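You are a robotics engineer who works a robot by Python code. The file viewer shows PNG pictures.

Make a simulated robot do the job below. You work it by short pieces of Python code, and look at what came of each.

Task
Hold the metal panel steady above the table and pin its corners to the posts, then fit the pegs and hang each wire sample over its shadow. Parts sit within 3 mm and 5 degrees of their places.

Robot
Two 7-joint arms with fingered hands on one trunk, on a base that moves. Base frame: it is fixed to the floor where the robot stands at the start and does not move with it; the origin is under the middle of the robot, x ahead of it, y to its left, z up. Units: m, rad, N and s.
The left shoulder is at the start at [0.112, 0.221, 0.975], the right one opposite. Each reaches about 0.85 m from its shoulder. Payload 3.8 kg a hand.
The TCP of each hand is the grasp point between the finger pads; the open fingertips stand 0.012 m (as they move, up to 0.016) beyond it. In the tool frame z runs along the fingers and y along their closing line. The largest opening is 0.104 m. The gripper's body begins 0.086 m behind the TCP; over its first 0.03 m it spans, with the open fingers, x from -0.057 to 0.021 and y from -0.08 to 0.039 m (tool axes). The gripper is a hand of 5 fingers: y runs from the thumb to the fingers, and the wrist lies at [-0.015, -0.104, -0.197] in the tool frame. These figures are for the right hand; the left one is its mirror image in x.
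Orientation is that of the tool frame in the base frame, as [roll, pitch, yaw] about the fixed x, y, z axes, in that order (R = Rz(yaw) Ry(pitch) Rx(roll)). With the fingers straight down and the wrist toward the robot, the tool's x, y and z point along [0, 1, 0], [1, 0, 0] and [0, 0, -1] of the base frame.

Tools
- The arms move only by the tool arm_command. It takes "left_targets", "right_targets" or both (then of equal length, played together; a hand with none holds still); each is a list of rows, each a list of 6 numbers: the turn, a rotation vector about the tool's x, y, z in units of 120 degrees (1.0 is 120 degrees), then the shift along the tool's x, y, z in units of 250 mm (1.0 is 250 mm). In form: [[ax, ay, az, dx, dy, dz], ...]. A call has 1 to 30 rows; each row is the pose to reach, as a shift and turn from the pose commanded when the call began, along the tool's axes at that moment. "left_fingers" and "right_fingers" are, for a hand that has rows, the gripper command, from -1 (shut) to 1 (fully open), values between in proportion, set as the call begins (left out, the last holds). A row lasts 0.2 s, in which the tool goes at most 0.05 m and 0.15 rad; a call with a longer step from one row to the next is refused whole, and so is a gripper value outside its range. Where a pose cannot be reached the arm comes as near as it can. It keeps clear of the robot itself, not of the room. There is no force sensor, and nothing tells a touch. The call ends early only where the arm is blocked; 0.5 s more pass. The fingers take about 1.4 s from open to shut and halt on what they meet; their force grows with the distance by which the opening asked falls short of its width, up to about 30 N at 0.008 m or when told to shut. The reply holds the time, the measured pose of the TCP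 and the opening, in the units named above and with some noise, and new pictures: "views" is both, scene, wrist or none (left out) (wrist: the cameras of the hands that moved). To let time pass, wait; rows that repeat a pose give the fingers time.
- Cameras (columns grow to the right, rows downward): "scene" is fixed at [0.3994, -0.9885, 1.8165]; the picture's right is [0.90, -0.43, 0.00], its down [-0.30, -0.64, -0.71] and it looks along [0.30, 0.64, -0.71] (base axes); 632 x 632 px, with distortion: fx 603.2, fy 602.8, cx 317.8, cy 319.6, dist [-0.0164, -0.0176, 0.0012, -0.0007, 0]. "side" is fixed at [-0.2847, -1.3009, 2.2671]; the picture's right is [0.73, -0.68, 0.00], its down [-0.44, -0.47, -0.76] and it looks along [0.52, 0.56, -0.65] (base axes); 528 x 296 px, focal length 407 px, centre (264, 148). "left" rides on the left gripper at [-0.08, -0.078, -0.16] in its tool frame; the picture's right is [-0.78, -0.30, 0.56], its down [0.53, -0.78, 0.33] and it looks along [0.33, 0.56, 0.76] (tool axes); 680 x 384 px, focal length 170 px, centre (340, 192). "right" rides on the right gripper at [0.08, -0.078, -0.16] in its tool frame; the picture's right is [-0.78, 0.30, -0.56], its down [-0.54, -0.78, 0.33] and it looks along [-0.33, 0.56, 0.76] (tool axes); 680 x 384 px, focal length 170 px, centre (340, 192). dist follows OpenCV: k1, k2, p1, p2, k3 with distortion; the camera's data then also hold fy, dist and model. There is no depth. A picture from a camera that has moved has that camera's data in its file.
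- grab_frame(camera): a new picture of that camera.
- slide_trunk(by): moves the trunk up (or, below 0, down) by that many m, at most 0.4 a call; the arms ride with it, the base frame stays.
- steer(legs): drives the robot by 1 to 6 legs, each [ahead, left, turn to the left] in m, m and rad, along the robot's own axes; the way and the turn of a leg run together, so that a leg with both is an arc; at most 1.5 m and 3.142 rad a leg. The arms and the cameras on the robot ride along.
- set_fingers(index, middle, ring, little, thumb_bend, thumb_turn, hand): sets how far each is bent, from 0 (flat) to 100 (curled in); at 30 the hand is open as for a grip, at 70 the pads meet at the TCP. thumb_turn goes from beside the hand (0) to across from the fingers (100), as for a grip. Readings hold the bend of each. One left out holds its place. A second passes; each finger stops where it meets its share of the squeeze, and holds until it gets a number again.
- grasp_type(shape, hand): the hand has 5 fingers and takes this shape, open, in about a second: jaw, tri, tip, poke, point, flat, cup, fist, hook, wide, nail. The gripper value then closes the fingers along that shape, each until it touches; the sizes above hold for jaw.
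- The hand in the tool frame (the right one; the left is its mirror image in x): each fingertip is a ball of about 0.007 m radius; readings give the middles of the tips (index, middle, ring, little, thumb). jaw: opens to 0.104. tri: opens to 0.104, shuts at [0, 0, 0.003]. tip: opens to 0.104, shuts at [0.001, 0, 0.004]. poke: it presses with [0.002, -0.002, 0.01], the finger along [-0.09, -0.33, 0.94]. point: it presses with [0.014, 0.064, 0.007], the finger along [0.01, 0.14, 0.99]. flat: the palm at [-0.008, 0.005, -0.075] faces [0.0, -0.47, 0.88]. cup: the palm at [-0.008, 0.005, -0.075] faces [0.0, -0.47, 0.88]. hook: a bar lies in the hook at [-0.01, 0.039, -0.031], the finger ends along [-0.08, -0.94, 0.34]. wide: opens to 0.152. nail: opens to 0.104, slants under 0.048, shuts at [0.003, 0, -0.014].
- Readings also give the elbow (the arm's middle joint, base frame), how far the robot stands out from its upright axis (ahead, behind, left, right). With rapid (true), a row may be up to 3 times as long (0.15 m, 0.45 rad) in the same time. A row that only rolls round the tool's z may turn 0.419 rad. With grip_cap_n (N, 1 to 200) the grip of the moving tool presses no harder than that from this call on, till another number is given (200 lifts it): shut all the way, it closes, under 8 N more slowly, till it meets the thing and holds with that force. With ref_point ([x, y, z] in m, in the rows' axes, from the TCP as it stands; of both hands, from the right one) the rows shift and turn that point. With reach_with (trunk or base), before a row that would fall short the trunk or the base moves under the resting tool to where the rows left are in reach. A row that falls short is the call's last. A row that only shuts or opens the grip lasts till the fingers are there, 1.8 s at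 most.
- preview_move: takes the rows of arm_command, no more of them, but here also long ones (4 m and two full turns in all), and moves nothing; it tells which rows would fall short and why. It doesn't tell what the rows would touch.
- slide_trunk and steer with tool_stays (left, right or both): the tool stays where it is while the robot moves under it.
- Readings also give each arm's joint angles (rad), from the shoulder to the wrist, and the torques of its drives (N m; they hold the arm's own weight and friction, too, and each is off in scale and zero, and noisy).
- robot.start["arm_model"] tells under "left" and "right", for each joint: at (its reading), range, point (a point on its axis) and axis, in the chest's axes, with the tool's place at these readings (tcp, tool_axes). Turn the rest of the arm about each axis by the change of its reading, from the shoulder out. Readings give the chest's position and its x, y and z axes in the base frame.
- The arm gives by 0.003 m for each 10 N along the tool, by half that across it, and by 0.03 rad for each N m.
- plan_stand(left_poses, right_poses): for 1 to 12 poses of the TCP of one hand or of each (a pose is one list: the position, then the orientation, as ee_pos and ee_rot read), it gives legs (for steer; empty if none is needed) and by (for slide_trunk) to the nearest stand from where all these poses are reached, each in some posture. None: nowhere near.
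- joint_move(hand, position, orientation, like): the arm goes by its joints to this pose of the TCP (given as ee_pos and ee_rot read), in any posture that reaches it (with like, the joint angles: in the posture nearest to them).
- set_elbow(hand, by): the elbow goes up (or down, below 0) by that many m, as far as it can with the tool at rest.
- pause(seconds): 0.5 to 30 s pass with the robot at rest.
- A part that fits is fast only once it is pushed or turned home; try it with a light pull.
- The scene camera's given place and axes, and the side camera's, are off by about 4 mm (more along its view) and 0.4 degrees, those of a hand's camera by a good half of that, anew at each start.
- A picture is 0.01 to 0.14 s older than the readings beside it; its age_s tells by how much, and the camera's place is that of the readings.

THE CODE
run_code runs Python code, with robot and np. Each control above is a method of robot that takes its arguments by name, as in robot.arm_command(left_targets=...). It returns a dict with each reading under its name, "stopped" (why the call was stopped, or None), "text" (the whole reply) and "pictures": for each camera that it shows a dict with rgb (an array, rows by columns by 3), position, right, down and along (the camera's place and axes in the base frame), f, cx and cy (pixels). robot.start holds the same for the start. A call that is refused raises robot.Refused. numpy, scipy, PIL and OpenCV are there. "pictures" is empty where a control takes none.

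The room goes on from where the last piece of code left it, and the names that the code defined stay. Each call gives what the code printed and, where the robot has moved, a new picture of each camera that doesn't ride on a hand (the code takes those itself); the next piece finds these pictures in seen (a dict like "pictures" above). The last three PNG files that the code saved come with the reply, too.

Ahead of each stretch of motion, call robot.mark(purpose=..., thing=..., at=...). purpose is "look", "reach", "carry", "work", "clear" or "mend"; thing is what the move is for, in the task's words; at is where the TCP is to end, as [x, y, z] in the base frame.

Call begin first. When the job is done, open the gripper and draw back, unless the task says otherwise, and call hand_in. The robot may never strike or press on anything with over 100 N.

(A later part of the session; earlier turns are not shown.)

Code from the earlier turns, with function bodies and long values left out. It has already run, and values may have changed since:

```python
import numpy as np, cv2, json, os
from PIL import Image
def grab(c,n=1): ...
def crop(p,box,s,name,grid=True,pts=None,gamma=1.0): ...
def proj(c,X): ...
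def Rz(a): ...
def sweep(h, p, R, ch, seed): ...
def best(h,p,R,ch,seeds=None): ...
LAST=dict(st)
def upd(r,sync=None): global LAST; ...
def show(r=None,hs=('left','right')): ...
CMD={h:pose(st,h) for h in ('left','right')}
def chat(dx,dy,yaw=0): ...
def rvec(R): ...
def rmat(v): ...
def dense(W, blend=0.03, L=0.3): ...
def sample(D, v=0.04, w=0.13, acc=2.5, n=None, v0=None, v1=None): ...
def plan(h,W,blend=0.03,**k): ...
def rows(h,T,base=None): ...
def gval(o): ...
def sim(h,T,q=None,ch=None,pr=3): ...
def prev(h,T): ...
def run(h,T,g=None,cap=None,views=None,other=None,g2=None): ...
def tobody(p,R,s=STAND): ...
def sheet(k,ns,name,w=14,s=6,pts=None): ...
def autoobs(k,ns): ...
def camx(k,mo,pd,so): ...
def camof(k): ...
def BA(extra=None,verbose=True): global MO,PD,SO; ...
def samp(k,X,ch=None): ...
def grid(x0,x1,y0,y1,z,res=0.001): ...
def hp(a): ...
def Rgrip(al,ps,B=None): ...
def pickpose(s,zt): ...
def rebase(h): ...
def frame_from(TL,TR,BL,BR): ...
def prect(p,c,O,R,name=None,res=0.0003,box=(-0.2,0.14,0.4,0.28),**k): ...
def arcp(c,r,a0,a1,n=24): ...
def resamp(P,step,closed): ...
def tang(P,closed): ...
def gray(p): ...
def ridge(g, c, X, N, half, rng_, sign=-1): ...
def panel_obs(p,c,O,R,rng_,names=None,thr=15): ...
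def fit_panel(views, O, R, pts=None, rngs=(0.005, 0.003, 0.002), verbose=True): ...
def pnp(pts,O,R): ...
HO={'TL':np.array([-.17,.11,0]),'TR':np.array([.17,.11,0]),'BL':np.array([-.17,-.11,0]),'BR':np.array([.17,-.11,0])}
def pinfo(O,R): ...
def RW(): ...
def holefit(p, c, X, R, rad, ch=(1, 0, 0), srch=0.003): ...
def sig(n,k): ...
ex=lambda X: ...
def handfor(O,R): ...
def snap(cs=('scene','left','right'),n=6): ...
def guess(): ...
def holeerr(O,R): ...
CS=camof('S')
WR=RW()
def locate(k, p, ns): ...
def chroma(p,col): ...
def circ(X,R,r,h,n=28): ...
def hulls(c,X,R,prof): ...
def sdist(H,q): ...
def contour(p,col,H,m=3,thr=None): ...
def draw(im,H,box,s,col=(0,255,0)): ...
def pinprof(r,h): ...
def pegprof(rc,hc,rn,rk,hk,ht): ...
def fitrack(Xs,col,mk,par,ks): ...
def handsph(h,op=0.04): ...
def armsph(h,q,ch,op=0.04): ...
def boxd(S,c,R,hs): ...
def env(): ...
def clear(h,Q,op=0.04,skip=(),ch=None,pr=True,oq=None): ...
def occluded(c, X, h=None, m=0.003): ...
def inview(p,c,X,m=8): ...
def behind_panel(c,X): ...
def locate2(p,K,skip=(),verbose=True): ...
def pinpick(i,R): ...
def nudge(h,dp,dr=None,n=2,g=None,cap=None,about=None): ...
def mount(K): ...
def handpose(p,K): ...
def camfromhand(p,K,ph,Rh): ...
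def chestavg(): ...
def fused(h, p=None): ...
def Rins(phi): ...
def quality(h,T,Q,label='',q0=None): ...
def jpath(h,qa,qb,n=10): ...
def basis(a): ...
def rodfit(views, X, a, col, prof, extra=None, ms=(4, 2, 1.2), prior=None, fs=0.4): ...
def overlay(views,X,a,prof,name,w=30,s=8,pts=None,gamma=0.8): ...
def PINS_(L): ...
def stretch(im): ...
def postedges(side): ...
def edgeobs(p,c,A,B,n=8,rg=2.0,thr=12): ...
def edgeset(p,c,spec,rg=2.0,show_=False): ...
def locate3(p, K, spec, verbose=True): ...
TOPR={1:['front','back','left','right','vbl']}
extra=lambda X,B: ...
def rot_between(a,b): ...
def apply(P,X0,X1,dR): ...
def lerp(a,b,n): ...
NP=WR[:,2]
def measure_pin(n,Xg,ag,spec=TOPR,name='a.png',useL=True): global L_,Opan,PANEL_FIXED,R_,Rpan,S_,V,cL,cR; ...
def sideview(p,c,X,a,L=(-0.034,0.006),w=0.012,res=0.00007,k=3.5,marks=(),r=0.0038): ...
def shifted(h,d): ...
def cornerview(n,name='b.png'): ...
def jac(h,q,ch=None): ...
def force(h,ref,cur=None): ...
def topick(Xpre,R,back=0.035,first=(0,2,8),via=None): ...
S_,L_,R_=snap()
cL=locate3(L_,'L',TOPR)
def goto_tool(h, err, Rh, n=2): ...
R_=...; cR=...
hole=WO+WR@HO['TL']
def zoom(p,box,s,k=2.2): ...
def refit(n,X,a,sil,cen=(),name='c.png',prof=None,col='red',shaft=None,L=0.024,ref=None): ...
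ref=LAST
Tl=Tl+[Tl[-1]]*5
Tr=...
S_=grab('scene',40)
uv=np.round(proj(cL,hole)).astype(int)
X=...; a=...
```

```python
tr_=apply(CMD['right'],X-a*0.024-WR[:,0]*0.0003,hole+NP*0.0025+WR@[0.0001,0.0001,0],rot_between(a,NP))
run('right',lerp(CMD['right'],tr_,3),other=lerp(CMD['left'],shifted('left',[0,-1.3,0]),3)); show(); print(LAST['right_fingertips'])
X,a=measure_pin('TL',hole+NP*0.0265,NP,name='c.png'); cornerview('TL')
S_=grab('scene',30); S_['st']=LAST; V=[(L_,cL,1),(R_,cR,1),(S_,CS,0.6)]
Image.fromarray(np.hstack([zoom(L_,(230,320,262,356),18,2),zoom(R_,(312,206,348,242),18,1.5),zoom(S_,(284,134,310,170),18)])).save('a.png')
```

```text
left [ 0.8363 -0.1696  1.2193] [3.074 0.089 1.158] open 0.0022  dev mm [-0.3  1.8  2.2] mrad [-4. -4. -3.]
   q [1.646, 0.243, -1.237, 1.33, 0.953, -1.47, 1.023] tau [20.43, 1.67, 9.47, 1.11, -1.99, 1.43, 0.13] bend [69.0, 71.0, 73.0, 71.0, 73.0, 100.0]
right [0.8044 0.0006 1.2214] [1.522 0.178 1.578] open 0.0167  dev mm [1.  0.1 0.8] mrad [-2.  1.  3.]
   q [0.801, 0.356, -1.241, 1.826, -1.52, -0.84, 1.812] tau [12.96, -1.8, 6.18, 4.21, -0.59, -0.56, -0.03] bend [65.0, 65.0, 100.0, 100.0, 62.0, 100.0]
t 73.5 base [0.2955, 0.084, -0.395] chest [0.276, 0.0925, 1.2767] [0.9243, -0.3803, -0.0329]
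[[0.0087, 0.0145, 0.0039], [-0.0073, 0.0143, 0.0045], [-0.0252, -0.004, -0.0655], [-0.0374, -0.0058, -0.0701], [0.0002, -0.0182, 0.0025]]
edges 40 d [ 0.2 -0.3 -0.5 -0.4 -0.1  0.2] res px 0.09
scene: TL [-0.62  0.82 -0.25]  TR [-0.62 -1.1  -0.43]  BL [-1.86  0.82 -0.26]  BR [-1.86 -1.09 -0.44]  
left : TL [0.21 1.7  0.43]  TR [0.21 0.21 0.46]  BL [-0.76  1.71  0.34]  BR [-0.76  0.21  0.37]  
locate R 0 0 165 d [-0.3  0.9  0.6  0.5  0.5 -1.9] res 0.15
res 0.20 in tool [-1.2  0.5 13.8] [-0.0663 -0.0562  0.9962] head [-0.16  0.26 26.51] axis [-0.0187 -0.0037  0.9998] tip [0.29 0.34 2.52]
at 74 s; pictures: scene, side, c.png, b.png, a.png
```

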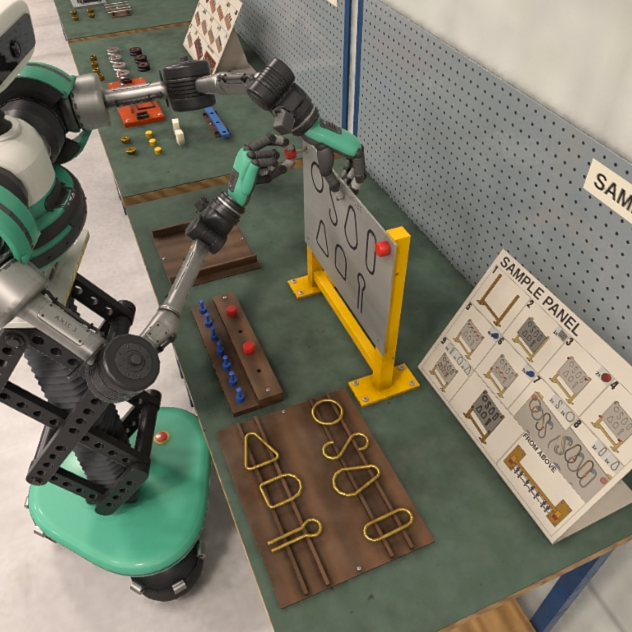

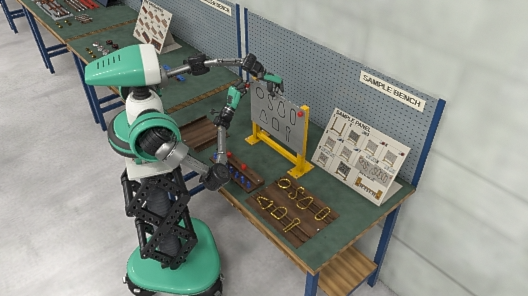

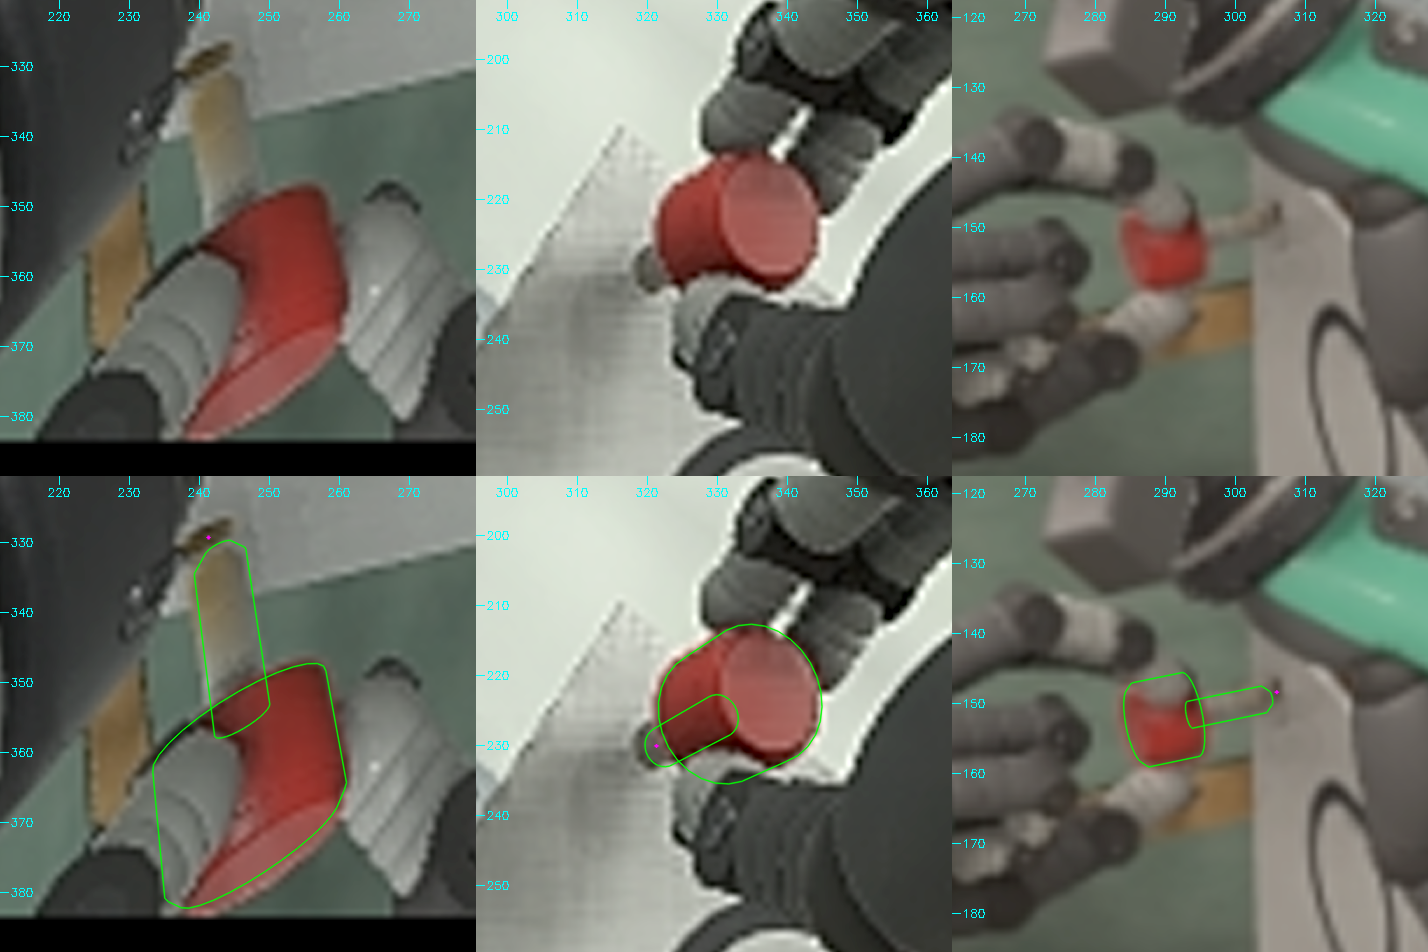

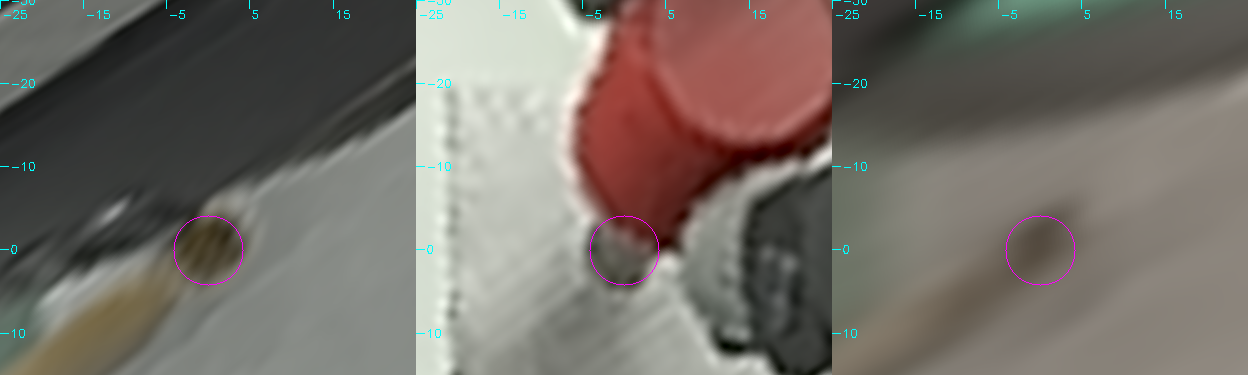

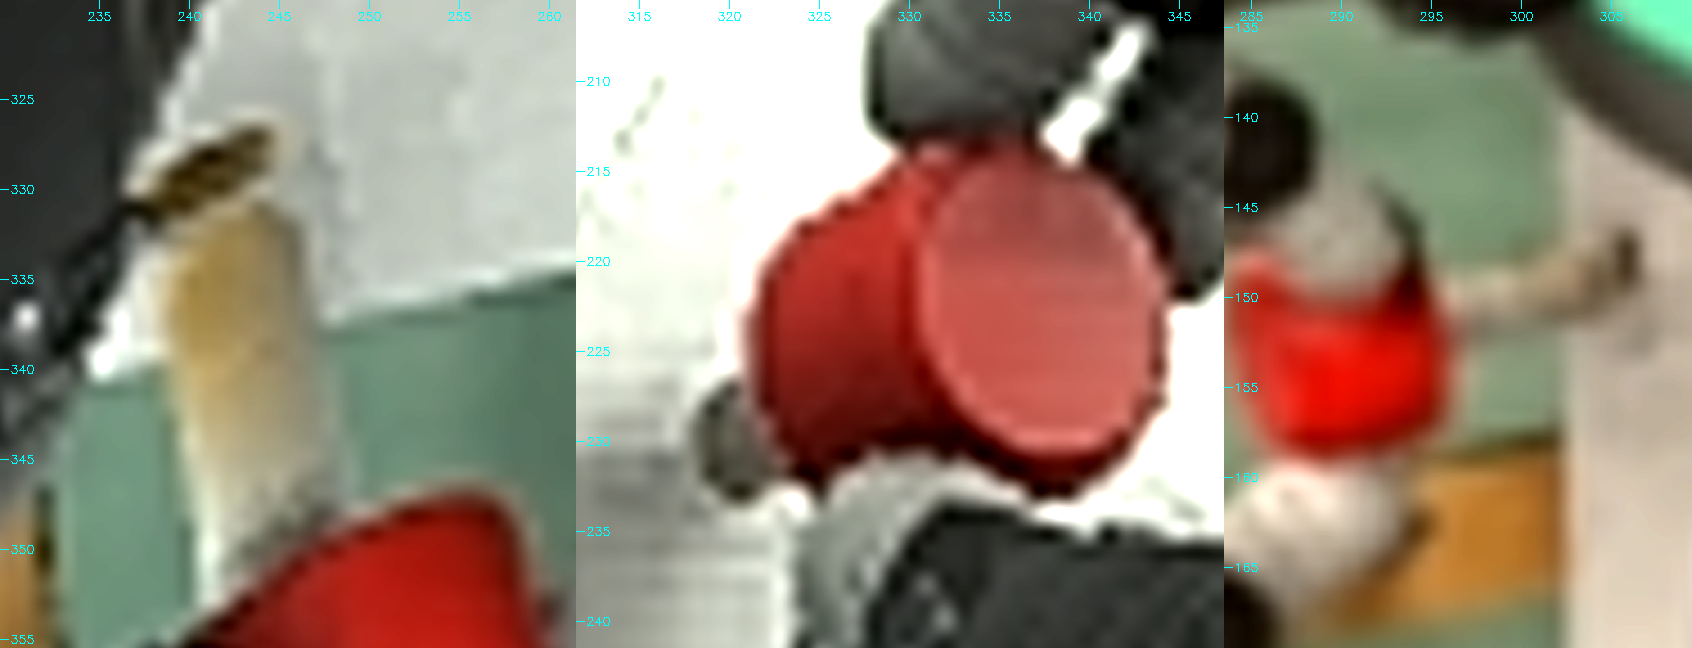

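```python
import inspect
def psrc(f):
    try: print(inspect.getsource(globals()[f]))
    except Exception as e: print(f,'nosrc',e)
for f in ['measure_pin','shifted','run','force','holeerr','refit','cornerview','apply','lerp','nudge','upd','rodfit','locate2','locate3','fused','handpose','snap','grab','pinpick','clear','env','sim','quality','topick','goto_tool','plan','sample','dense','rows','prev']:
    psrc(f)
```

```text
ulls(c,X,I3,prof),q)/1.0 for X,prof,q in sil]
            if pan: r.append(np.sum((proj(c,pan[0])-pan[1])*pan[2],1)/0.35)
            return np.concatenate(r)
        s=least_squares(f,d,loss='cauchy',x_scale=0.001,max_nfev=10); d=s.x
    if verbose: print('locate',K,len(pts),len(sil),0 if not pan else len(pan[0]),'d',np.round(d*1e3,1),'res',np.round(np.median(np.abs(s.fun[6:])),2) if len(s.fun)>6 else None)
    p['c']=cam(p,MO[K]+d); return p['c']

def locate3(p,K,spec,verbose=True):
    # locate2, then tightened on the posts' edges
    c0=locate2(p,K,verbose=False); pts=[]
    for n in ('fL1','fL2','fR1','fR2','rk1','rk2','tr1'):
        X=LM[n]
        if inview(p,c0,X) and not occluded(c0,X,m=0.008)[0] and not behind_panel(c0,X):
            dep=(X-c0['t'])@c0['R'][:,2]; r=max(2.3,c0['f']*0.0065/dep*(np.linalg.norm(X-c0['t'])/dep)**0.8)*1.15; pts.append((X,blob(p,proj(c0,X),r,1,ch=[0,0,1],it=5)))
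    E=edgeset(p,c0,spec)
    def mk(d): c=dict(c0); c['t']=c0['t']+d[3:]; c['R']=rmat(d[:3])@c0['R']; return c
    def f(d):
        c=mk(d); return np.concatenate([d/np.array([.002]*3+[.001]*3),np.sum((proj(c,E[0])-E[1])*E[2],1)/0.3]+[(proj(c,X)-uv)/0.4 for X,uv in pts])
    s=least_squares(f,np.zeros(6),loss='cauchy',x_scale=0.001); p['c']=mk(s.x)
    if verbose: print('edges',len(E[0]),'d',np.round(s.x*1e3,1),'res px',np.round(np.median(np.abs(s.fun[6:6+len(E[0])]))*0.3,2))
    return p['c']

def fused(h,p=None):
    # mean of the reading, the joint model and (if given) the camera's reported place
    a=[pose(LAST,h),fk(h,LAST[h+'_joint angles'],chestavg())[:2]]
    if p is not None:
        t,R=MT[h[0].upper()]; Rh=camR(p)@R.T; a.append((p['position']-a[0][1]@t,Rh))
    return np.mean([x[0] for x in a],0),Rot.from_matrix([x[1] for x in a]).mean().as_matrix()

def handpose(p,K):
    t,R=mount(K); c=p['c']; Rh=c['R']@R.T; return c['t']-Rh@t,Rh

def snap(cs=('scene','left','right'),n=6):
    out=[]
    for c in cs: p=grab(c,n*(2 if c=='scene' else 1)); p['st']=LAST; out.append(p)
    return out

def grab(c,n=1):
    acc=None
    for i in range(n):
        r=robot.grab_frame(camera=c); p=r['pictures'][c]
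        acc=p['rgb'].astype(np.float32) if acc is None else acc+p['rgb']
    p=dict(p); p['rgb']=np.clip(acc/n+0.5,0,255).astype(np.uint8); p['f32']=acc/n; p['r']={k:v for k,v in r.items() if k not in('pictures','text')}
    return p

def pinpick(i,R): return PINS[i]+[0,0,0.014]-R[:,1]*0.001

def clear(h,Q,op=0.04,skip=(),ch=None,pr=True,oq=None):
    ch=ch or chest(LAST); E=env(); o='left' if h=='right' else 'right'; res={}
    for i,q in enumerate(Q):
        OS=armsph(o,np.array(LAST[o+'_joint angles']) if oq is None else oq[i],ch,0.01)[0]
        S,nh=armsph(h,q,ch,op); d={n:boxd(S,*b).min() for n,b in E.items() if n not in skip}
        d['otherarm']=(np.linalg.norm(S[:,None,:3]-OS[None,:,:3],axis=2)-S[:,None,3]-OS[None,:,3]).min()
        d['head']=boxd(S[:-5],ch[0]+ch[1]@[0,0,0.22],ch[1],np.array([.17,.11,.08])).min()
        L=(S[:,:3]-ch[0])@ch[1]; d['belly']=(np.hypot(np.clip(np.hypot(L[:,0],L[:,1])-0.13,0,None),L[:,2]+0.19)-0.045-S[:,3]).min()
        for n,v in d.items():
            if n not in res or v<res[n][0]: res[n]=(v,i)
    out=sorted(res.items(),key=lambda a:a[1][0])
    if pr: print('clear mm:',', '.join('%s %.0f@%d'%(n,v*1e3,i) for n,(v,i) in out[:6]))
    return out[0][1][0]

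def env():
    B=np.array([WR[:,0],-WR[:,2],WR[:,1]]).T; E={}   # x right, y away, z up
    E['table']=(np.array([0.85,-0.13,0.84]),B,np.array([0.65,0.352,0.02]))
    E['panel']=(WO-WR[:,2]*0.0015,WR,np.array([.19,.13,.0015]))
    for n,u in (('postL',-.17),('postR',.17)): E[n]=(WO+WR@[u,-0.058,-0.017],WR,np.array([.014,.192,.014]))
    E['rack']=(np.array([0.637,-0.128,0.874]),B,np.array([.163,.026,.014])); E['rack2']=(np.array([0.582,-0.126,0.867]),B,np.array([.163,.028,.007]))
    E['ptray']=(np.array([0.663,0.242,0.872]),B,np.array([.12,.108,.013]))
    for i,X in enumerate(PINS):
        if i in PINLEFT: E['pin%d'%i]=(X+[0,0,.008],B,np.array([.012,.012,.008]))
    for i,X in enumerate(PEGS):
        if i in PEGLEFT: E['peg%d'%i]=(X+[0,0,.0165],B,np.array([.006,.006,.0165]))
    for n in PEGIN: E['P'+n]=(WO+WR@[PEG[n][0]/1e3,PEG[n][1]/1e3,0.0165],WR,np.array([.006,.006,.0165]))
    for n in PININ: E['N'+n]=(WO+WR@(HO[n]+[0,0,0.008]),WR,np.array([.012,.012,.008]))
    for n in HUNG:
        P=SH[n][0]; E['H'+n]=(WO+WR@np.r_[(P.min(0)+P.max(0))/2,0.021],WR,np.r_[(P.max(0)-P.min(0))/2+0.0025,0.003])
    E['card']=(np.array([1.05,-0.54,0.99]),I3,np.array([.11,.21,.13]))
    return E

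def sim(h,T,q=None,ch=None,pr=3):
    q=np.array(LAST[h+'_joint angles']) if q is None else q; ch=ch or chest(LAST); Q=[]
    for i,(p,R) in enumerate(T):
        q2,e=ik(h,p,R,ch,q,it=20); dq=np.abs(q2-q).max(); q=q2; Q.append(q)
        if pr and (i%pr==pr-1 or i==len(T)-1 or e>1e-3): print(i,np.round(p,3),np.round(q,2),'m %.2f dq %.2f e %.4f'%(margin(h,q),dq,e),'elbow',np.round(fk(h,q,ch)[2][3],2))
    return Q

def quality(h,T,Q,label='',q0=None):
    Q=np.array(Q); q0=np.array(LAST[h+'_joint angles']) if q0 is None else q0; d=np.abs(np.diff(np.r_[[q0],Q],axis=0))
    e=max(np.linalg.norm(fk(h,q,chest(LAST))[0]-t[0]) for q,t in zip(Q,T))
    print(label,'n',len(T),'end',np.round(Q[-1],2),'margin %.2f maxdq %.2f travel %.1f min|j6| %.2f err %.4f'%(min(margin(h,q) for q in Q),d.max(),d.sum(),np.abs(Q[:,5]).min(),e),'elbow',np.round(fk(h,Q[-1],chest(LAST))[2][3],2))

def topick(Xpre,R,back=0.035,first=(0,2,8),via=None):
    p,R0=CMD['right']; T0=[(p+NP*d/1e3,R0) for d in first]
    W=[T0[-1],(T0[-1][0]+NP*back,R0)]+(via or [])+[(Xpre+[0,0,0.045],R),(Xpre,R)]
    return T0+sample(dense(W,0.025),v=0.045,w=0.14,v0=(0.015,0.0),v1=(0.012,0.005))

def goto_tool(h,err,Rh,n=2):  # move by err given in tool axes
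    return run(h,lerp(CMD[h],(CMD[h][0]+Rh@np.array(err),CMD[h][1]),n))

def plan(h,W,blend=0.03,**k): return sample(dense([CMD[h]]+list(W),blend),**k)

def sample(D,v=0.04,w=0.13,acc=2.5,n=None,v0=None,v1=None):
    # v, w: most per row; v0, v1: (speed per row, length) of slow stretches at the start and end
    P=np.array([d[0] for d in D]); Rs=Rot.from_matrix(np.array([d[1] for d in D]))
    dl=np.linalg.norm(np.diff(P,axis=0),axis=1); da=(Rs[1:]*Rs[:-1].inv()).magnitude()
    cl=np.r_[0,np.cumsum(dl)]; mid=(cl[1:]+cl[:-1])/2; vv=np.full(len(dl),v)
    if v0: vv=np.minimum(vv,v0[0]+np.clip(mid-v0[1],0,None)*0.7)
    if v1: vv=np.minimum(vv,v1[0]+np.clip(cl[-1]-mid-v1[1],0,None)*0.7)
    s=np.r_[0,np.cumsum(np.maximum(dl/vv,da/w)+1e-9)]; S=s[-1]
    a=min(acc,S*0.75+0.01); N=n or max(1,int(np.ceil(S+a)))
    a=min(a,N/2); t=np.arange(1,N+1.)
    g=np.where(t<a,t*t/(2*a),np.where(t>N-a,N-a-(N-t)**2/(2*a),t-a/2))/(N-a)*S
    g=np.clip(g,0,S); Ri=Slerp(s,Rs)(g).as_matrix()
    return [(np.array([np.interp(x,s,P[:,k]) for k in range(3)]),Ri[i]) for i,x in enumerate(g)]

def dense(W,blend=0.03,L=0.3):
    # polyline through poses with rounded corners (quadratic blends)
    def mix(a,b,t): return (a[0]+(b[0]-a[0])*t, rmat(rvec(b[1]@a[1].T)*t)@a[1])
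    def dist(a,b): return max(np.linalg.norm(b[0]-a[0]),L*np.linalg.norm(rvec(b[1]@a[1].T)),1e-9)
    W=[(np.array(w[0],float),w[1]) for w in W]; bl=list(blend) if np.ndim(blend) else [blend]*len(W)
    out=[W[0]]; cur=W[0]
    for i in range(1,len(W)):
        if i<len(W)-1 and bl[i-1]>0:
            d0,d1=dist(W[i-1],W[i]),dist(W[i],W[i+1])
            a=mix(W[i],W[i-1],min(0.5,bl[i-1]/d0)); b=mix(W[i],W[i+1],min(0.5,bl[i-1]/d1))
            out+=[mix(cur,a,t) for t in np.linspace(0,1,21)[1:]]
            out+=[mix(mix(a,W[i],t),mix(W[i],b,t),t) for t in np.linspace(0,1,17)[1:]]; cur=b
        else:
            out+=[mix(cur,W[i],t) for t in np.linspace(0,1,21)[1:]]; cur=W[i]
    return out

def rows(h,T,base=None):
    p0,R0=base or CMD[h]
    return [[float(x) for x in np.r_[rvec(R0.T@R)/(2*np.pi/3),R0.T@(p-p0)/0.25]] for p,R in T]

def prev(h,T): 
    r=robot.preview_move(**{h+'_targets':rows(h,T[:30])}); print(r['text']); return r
at 74 s; pictures: none, as the robot has not moved
```

```python
print(HO, hole, TOPR)
show()
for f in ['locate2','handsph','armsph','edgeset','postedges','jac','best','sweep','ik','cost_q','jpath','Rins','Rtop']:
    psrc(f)
```

```text
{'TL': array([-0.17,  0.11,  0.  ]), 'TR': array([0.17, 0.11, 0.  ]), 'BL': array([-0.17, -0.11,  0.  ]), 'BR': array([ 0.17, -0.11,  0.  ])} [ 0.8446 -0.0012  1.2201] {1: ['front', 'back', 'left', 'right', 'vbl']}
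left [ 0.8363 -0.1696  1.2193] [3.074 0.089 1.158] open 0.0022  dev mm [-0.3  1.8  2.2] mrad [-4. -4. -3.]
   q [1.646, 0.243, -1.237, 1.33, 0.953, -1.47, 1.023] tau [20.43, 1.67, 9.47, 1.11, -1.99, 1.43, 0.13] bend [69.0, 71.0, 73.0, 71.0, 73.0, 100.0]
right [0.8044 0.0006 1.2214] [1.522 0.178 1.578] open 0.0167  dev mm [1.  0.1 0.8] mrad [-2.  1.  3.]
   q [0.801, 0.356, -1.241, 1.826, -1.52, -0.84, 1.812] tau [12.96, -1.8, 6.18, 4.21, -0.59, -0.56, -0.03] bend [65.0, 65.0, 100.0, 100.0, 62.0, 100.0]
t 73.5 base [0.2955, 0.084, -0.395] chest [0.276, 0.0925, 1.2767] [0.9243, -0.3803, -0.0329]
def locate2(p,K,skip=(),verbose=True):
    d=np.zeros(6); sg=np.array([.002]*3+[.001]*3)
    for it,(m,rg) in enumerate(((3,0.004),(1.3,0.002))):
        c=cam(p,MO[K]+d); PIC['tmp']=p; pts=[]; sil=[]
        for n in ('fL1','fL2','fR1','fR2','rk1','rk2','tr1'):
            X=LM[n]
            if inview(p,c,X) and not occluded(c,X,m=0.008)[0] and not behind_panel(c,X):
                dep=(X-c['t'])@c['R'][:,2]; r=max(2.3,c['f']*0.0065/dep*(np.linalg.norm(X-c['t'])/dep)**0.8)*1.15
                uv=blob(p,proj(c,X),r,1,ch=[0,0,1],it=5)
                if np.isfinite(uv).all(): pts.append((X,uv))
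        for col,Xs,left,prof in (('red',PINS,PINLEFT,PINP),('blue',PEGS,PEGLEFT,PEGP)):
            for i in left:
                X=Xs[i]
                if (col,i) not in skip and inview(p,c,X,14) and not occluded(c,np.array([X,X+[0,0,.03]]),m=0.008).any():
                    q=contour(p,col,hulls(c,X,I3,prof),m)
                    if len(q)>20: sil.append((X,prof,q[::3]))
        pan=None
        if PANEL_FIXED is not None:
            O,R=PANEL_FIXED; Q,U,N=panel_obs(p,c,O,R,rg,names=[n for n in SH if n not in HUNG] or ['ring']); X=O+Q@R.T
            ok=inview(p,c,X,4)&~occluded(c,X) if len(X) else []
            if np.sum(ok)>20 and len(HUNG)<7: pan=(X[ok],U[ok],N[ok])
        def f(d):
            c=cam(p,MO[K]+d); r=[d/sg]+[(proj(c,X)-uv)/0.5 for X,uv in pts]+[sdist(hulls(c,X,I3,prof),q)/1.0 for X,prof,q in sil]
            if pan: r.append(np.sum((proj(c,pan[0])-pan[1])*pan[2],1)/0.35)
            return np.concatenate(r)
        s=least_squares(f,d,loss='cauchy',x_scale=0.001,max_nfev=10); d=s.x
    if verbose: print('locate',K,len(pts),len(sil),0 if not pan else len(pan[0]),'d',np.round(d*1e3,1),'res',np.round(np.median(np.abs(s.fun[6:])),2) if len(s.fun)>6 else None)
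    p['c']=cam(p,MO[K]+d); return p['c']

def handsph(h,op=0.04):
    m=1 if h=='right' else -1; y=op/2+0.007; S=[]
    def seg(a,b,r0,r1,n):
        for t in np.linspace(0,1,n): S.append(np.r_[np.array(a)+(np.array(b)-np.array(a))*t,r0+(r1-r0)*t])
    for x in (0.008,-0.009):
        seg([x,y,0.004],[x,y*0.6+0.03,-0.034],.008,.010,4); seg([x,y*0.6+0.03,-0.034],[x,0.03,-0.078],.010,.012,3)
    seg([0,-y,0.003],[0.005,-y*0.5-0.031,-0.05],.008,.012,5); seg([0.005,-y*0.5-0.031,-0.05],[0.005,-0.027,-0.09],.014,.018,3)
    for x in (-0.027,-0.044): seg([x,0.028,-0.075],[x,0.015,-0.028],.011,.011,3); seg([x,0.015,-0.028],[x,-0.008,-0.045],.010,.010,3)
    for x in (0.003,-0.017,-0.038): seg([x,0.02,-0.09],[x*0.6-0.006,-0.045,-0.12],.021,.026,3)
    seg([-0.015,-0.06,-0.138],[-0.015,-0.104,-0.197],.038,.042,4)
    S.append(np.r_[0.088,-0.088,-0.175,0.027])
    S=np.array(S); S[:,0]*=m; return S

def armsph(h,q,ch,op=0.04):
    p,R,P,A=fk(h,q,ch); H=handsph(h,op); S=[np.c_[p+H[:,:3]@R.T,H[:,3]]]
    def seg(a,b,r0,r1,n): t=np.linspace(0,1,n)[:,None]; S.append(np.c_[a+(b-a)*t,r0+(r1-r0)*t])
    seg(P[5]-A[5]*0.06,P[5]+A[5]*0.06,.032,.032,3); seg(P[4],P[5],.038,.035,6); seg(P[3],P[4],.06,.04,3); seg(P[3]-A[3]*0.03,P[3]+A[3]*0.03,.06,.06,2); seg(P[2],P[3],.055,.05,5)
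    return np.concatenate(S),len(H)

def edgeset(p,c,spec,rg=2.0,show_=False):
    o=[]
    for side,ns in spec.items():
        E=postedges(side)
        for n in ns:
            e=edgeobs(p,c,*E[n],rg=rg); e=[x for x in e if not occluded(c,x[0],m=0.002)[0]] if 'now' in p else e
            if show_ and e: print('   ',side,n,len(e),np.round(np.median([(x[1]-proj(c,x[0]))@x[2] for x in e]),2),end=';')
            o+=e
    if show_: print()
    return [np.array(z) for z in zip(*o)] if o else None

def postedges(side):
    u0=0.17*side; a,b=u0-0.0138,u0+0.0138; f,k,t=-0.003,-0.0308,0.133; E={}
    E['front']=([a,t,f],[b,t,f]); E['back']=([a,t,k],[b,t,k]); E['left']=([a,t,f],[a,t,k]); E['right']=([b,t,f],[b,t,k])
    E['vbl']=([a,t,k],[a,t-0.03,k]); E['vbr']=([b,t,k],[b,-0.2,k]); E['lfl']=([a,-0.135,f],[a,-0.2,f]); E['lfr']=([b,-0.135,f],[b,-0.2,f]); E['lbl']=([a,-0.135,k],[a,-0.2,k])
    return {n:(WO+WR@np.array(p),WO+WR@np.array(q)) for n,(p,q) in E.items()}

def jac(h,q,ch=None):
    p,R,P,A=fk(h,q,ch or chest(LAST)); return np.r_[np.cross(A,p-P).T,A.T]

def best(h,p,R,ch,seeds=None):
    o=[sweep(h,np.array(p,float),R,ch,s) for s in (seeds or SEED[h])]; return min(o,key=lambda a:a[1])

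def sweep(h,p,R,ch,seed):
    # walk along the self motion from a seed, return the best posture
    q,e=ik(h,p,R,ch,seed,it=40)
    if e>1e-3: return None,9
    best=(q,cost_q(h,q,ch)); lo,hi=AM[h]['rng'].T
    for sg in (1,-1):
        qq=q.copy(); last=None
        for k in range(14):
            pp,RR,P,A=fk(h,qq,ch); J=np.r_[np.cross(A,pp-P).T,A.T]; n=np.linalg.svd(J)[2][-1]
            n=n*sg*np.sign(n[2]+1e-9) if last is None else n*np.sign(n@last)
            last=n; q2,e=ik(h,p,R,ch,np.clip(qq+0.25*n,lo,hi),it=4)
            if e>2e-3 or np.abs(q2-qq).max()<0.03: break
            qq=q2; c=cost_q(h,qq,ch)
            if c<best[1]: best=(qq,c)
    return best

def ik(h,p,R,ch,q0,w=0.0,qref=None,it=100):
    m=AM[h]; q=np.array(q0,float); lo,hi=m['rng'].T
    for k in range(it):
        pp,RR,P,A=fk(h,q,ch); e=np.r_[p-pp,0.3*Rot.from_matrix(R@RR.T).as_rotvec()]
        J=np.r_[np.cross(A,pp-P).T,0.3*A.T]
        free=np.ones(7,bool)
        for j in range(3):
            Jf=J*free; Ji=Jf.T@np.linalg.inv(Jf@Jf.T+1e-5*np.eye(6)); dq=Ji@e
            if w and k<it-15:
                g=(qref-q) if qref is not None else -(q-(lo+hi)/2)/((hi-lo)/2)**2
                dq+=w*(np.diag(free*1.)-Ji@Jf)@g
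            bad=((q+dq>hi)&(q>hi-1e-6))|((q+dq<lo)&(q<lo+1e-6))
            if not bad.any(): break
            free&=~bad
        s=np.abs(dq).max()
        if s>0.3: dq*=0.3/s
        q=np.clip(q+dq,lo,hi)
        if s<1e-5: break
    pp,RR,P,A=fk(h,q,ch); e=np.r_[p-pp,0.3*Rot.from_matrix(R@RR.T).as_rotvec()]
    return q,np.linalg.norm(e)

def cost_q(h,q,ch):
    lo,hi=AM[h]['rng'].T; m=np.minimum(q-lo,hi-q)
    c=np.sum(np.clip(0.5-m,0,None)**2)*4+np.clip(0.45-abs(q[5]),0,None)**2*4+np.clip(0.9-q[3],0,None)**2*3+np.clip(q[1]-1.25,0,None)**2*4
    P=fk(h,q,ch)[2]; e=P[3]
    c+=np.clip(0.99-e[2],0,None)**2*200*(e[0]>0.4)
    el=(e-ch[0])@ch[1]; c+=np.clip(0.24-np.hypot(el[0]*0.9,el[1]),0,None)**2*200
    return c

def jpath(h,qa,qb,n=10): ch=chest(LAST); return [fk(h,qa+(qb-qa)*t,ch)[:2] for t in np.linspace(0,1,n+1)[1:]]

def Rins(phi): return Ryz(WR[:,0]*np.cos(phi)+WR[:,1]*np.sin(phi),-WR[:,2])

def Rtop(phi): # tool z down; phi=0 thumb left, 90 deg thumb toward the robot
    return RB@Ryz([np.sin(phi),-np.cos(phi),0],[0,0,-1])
at 74 s; pictures: none, as the robot has not moved
```

```python
robot.mark(purpose='work',thing='metal panel',at=[float(x) for x in shifted('left',[0,-0.8,0])[0]])
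run('left',lerp(CMD['left'],shifted('left',[0,-0.8,0]),2)); show()
X,a=measure_pin('TL',X,a); cornerview('TL')
```

```text
left [ 0.8355 -0.171   1.2187] [3.074 0.089 1.158] open 0.0026  dev mm [-1.1  0.4  2.4] mrad [-4. -4. -3.]
   q [1.644, 0.244, -1.237, 1.332, 0.951, -1.468, 1.025] tau [20.95, 1.59, 9.56, 0.84, -1.93, 1.32, 0.12] bend [69.0, 71.0, 73.0, 71.0, 73.0, 100.0]
right [0.8044 0.0004 1.2217] [1.522 0.177 1.577] open 0.0158  dev mm [ 1.  -0.1  1.1] mrad [-1.  1.  2.]
   q [0.801, 0.356, -1.241, 1.826, -1.52, -0.84, 1.812] tau [12.49, -2.07, 6.06, 4.34, -0.61, -0.49, -0.05] bend [65.0, 65.0, 100.0, 100.0, 62.0, 100.0]
t 74.4 base [0.2955, 0.084, -0.395] chest [0.2759, 0.0924, 1.2767] [0.9243, -0.3804, -0.0329]
edges 40 d [ 0.4  0.3 -0.1 -0.  -0.2 -0.3] res px 0.07
scene: TL [-0.28 -0.72 -0.15]  TR [-0.28 -1.62 -0.26]  BL [-0.86 -0.72 -0.16]  BR [-0.86 -1.62 -0.27]  
left : TL [0.29 0.03 0.74]  TR [ 0.29 -0.57  0.46]  BL [-0.1   0.03  0.53]  BR [-0.11 -0.57  0.25]  
locate R 0 0 167 d [-0.3  1.2  1.2  0.6  0.4 -1.8] res 0.16
res 0.19 in tool [-1.1  0.4 13.5] [-0.0682 -0.0682  0.9953] head [ 0.16  0.64 26.91] axis [-0.0229  0.0073  0.9997] tip [0.71 0.47 2.92]
at 74 s; pictures: scene, side, a.png, b.png
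```

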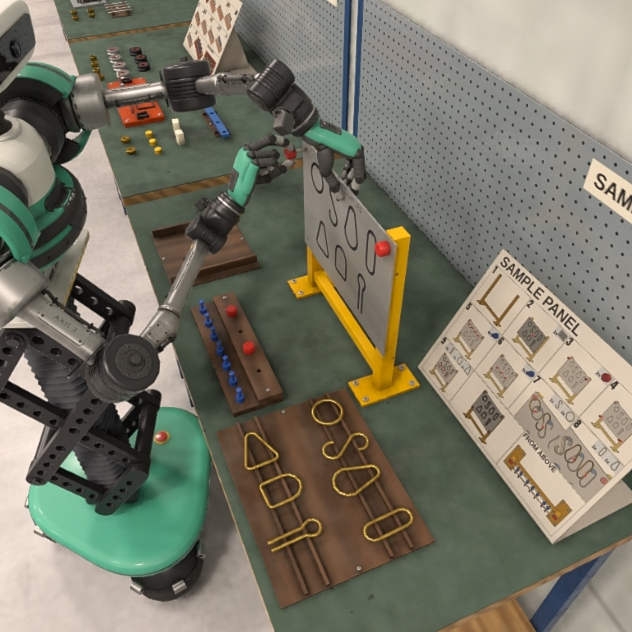

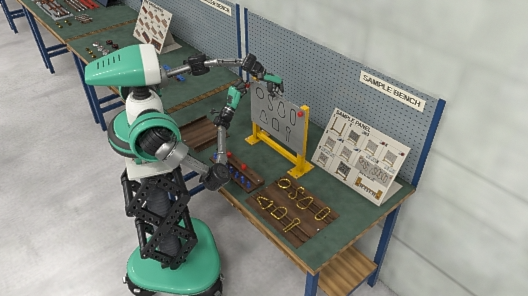

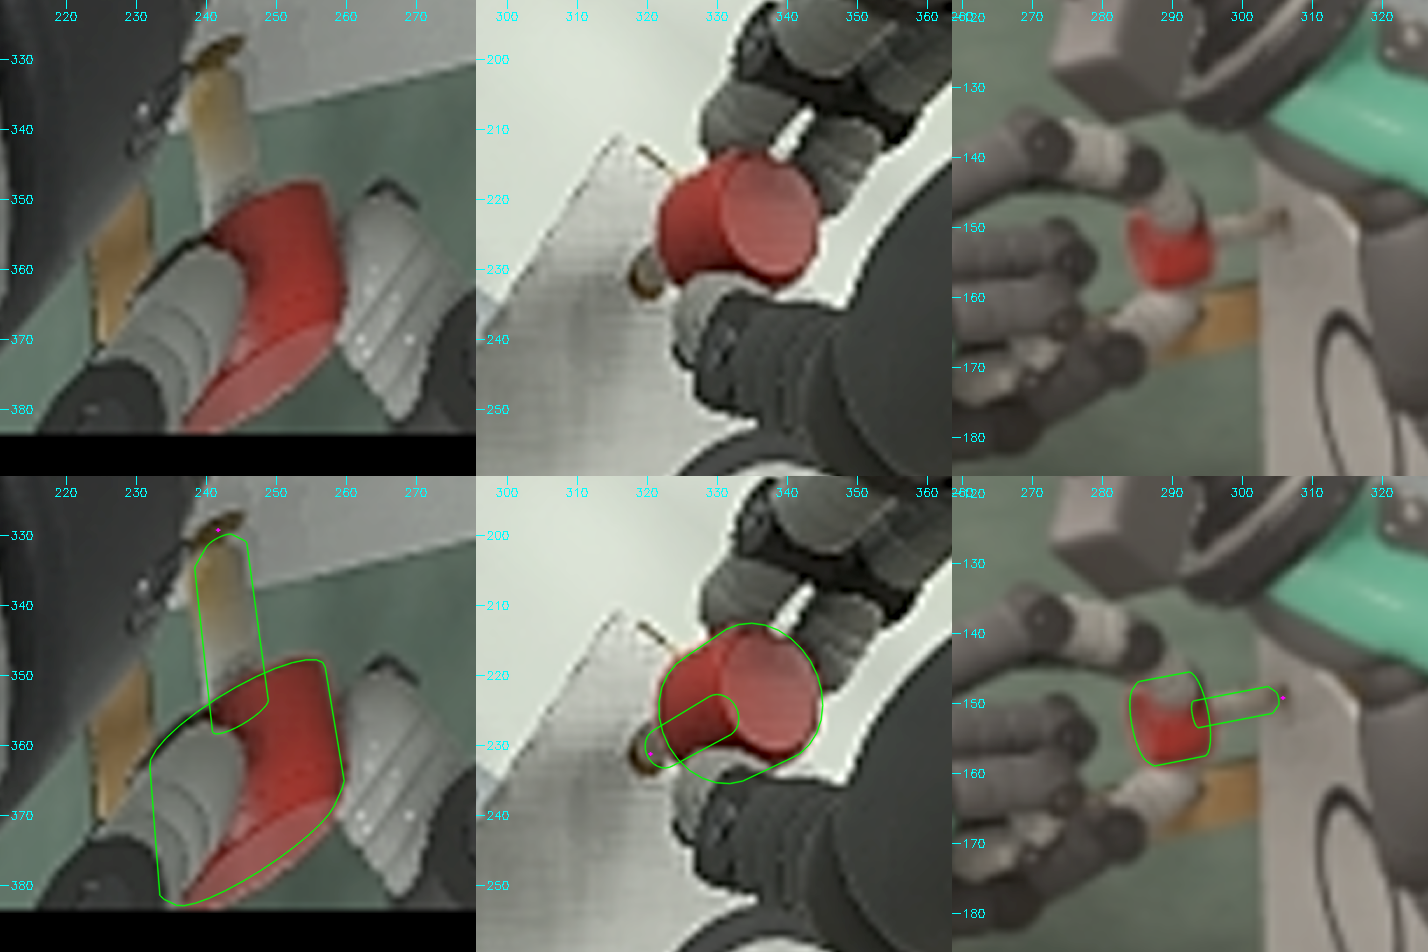

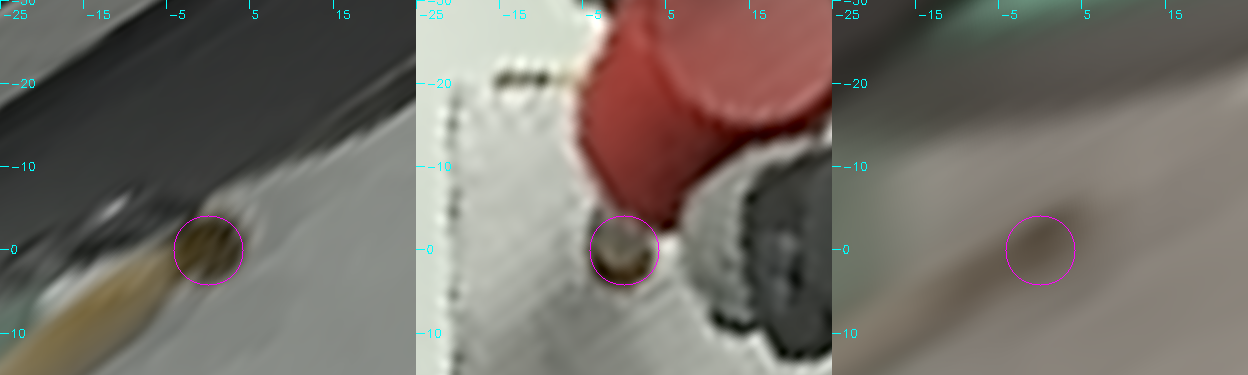

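```python
ref=dict(LAST)
robot.mark(purpose='work',thing='top left pin',at=[float(x) for x in shifted('right',[0,0,-26.5])[0]])
run('right',lerp(CMD['right'],shifted('right',[-0.3,-0.3,-9]),4)); show(); print('F',np.round(force('right',ref),1),'left',np.round(force('left',ref),1))
X,a=measure_pin('TL',X-NP*0.009,a)
```

```text
left [ 0.8355 -0.171   1.2186] [3.074 0.089 1.158] open 0.0026  dev mm [-1.1  0.4  2.3] mrad [-4. -4. -3.]
   q [1.642, 0.244, -1.237, 1.332, 0.951, -1.468, 1.025] tau [21.06, 1.27, 9.63, 0.75, -1.95, 1.35, 0.1] bend [69.0, 71.0, 73.0, 71.0, 73.0, 100.0]
right [0.8135 0.0019 1.2208] [1.521 0.177 1.573] open 0.0165  dev mm [1.1 1.5 0.5] mrad [-1. -0. -2.]
   q [0.813, 0.339, -1.239, 1.789, -1.529, -0.834, 1.834] tau [12.81, -2.1, 6.38, 4.48, -0.49, -0.42, -0.08] bend [64.0, 65.0, 100.0, 100.0, 62.0, 100.0]
t 75.6 base [0.2955, 0.084, -0.395] chest [0.2759, 0.0924, 1.2767] [0.9243, -0.3804, -0.0329]
F [-0.3  0.6 -1.1] left [ 0.2  0.1 -0. ]
edges 40 d [ 0.4  0.3 -0.1 -0.1 -0.3 -0.3] res px 0.07
scene: TL [-0.52 -1.23 -0.25]  TR [-0.52 -1.9  -0.41]  BL [-0.95 -1.23 -0.26]  BR [-0.95 -1.9  -0.43]  
left : TL [ 0.33 -0.23  0.79]  TR [ 0.33 -0.59  0.46]  BL [ 0.1  -0.23  0.58]  BR [ 0.1  -0.59  0.25]  
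locate R 0 0 154 d [ 0.1 -0.2  0.6 -0.7  1.4 -1.9] res 0.15
res 0.19 in tool [-1.4  1.  13.2] [-0.1121 -0.027   0.9933] head [ 0.28  0.74 18.04] axis [-0.06   -0.0418  0.9973] tip [ 1.72  1.74 -5.9 ]
at 76 s; pictures: scene, side, a.png
```

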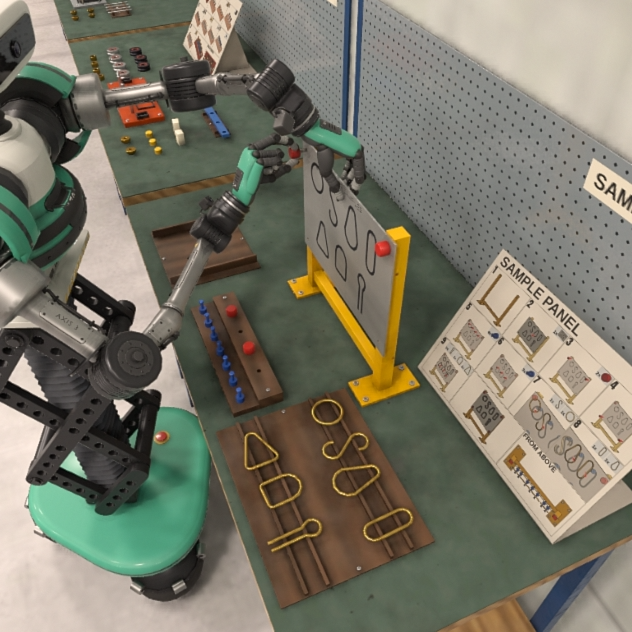

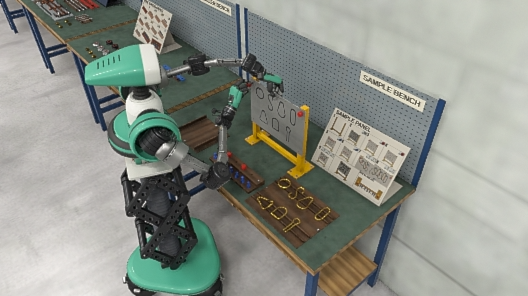

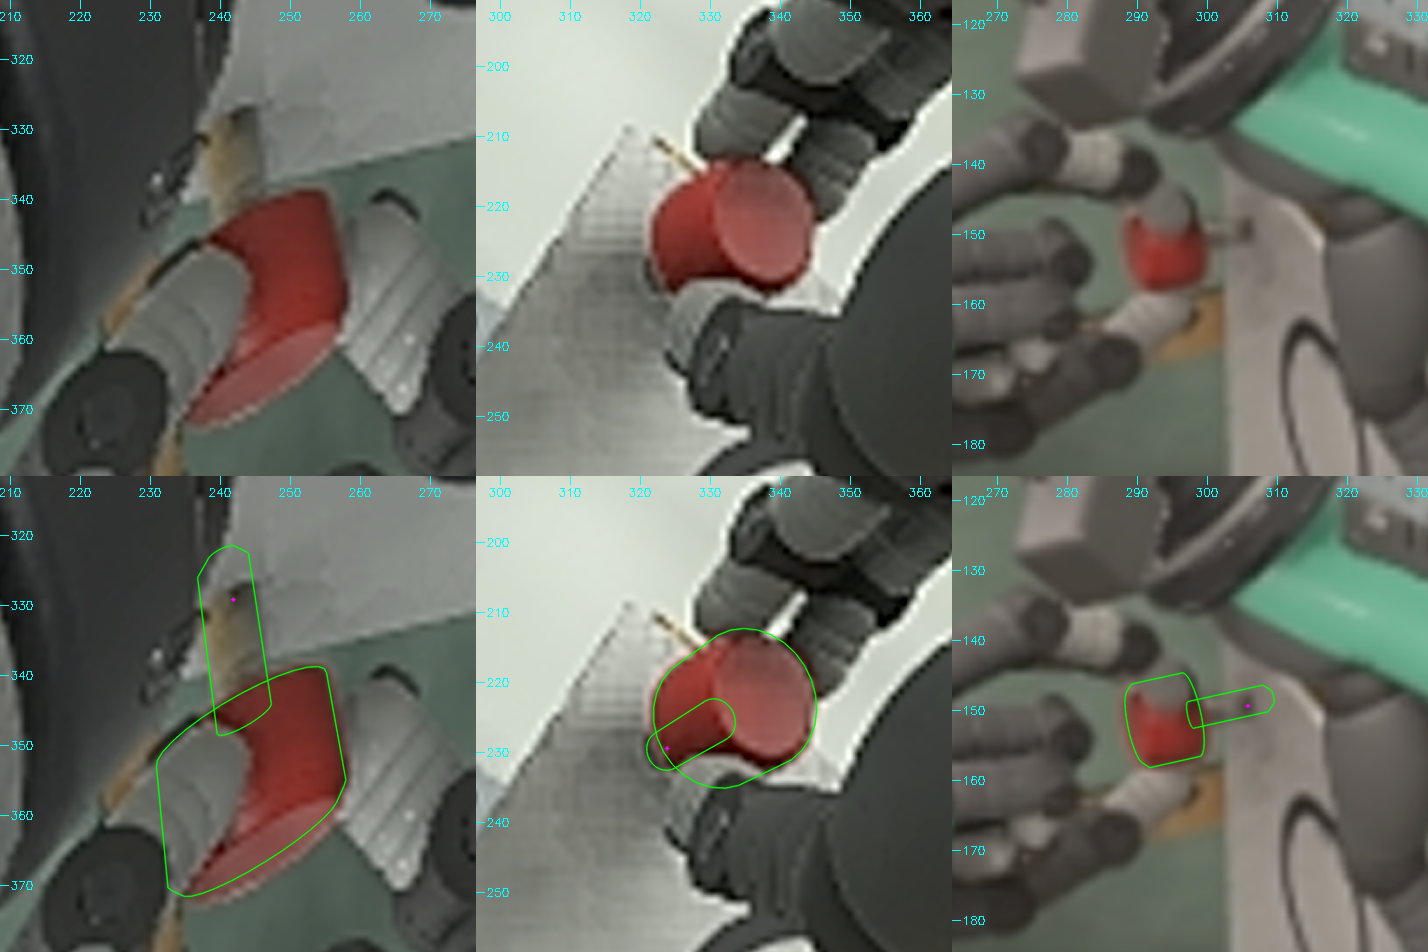

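```python
run('right',lerp(CMD['right'],shifted('right',[-0.2,-0.6,-23]),6)); show(); print('F',np.round(force('right',ref),1),'left',np.round(force('left',ref),1))
X,a=measure_pin('TL',hole+NP*0.003,NP)
```

```text
left [ 0.8342 -0.1693  1.2198] [3.071 0.088 1.16 ] open 0.0027  dev mm [-2.4  2.1  3.5] mrad [-4. -7. -1.]
   q [1.642, 0.244, -1.237, 1.33, 0.951, -1.466, 1.025] tau [21.49, -0.39, 9.9, 1.9, -1.36, 1.32, 0.13] bend [68.0, 71.0, 73.0, 71.0, 73.0, 100.0]
right [0.8268 0.0007 1.2203] [1.519 0.177 1.581] open 0.0183  dev mm [-8.6  1.   0.6] mrad [-1. -2.  6.]
   q [0.838, 0.305, -1.236, 1.721, -1.545, -0.824, 1.876] tau [14.92, -1.03, 9.15, 0.8, 0.58, -0.31, -0.24] bend [65.0, 66.0, 100.0, 100.0, 62.0, 100.0]
t 77.3 base [0.2953, 0.084, -0.395] chest [0.273, 0.0908, 1.2782] [0.9243, -0.3804, -0.0305]
F [ -0.8   2.8 -17.6] left [0.2 0.9 3.4]
edges 40 d [-0.5  0.3  0.6  0.1  0.3 -0.1] res px 0.09
scene: TL [-0.61 -0.54  2.97]  TR [-0.62 -1.35 -0.25]  BL [-1.12 -0.54  3.5 ]  BR [-1.14 -1.35  0.28]  
left : TL [0.21 0.16 3.7 ]  TR [ 0.19 -0.18  0.56]  BL [-0.01  0.16  3.82]  BR [-0.03 -0.18  0.68]  
locate R 0 0 134 d [-0.  -0.1 -0.2  0.1  1.4 -1.5] res 0.14
res 0.29 in tool [-3.2  2.3 12.8] [-0.2893  0.1491  0.9456] head [0.87 2.57 5.43] axis [-0.2039 -0.2467  0.9474] tip [  5.77   8.49 -17.31]
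at 77 s; pictures: scene, side, a.png
```

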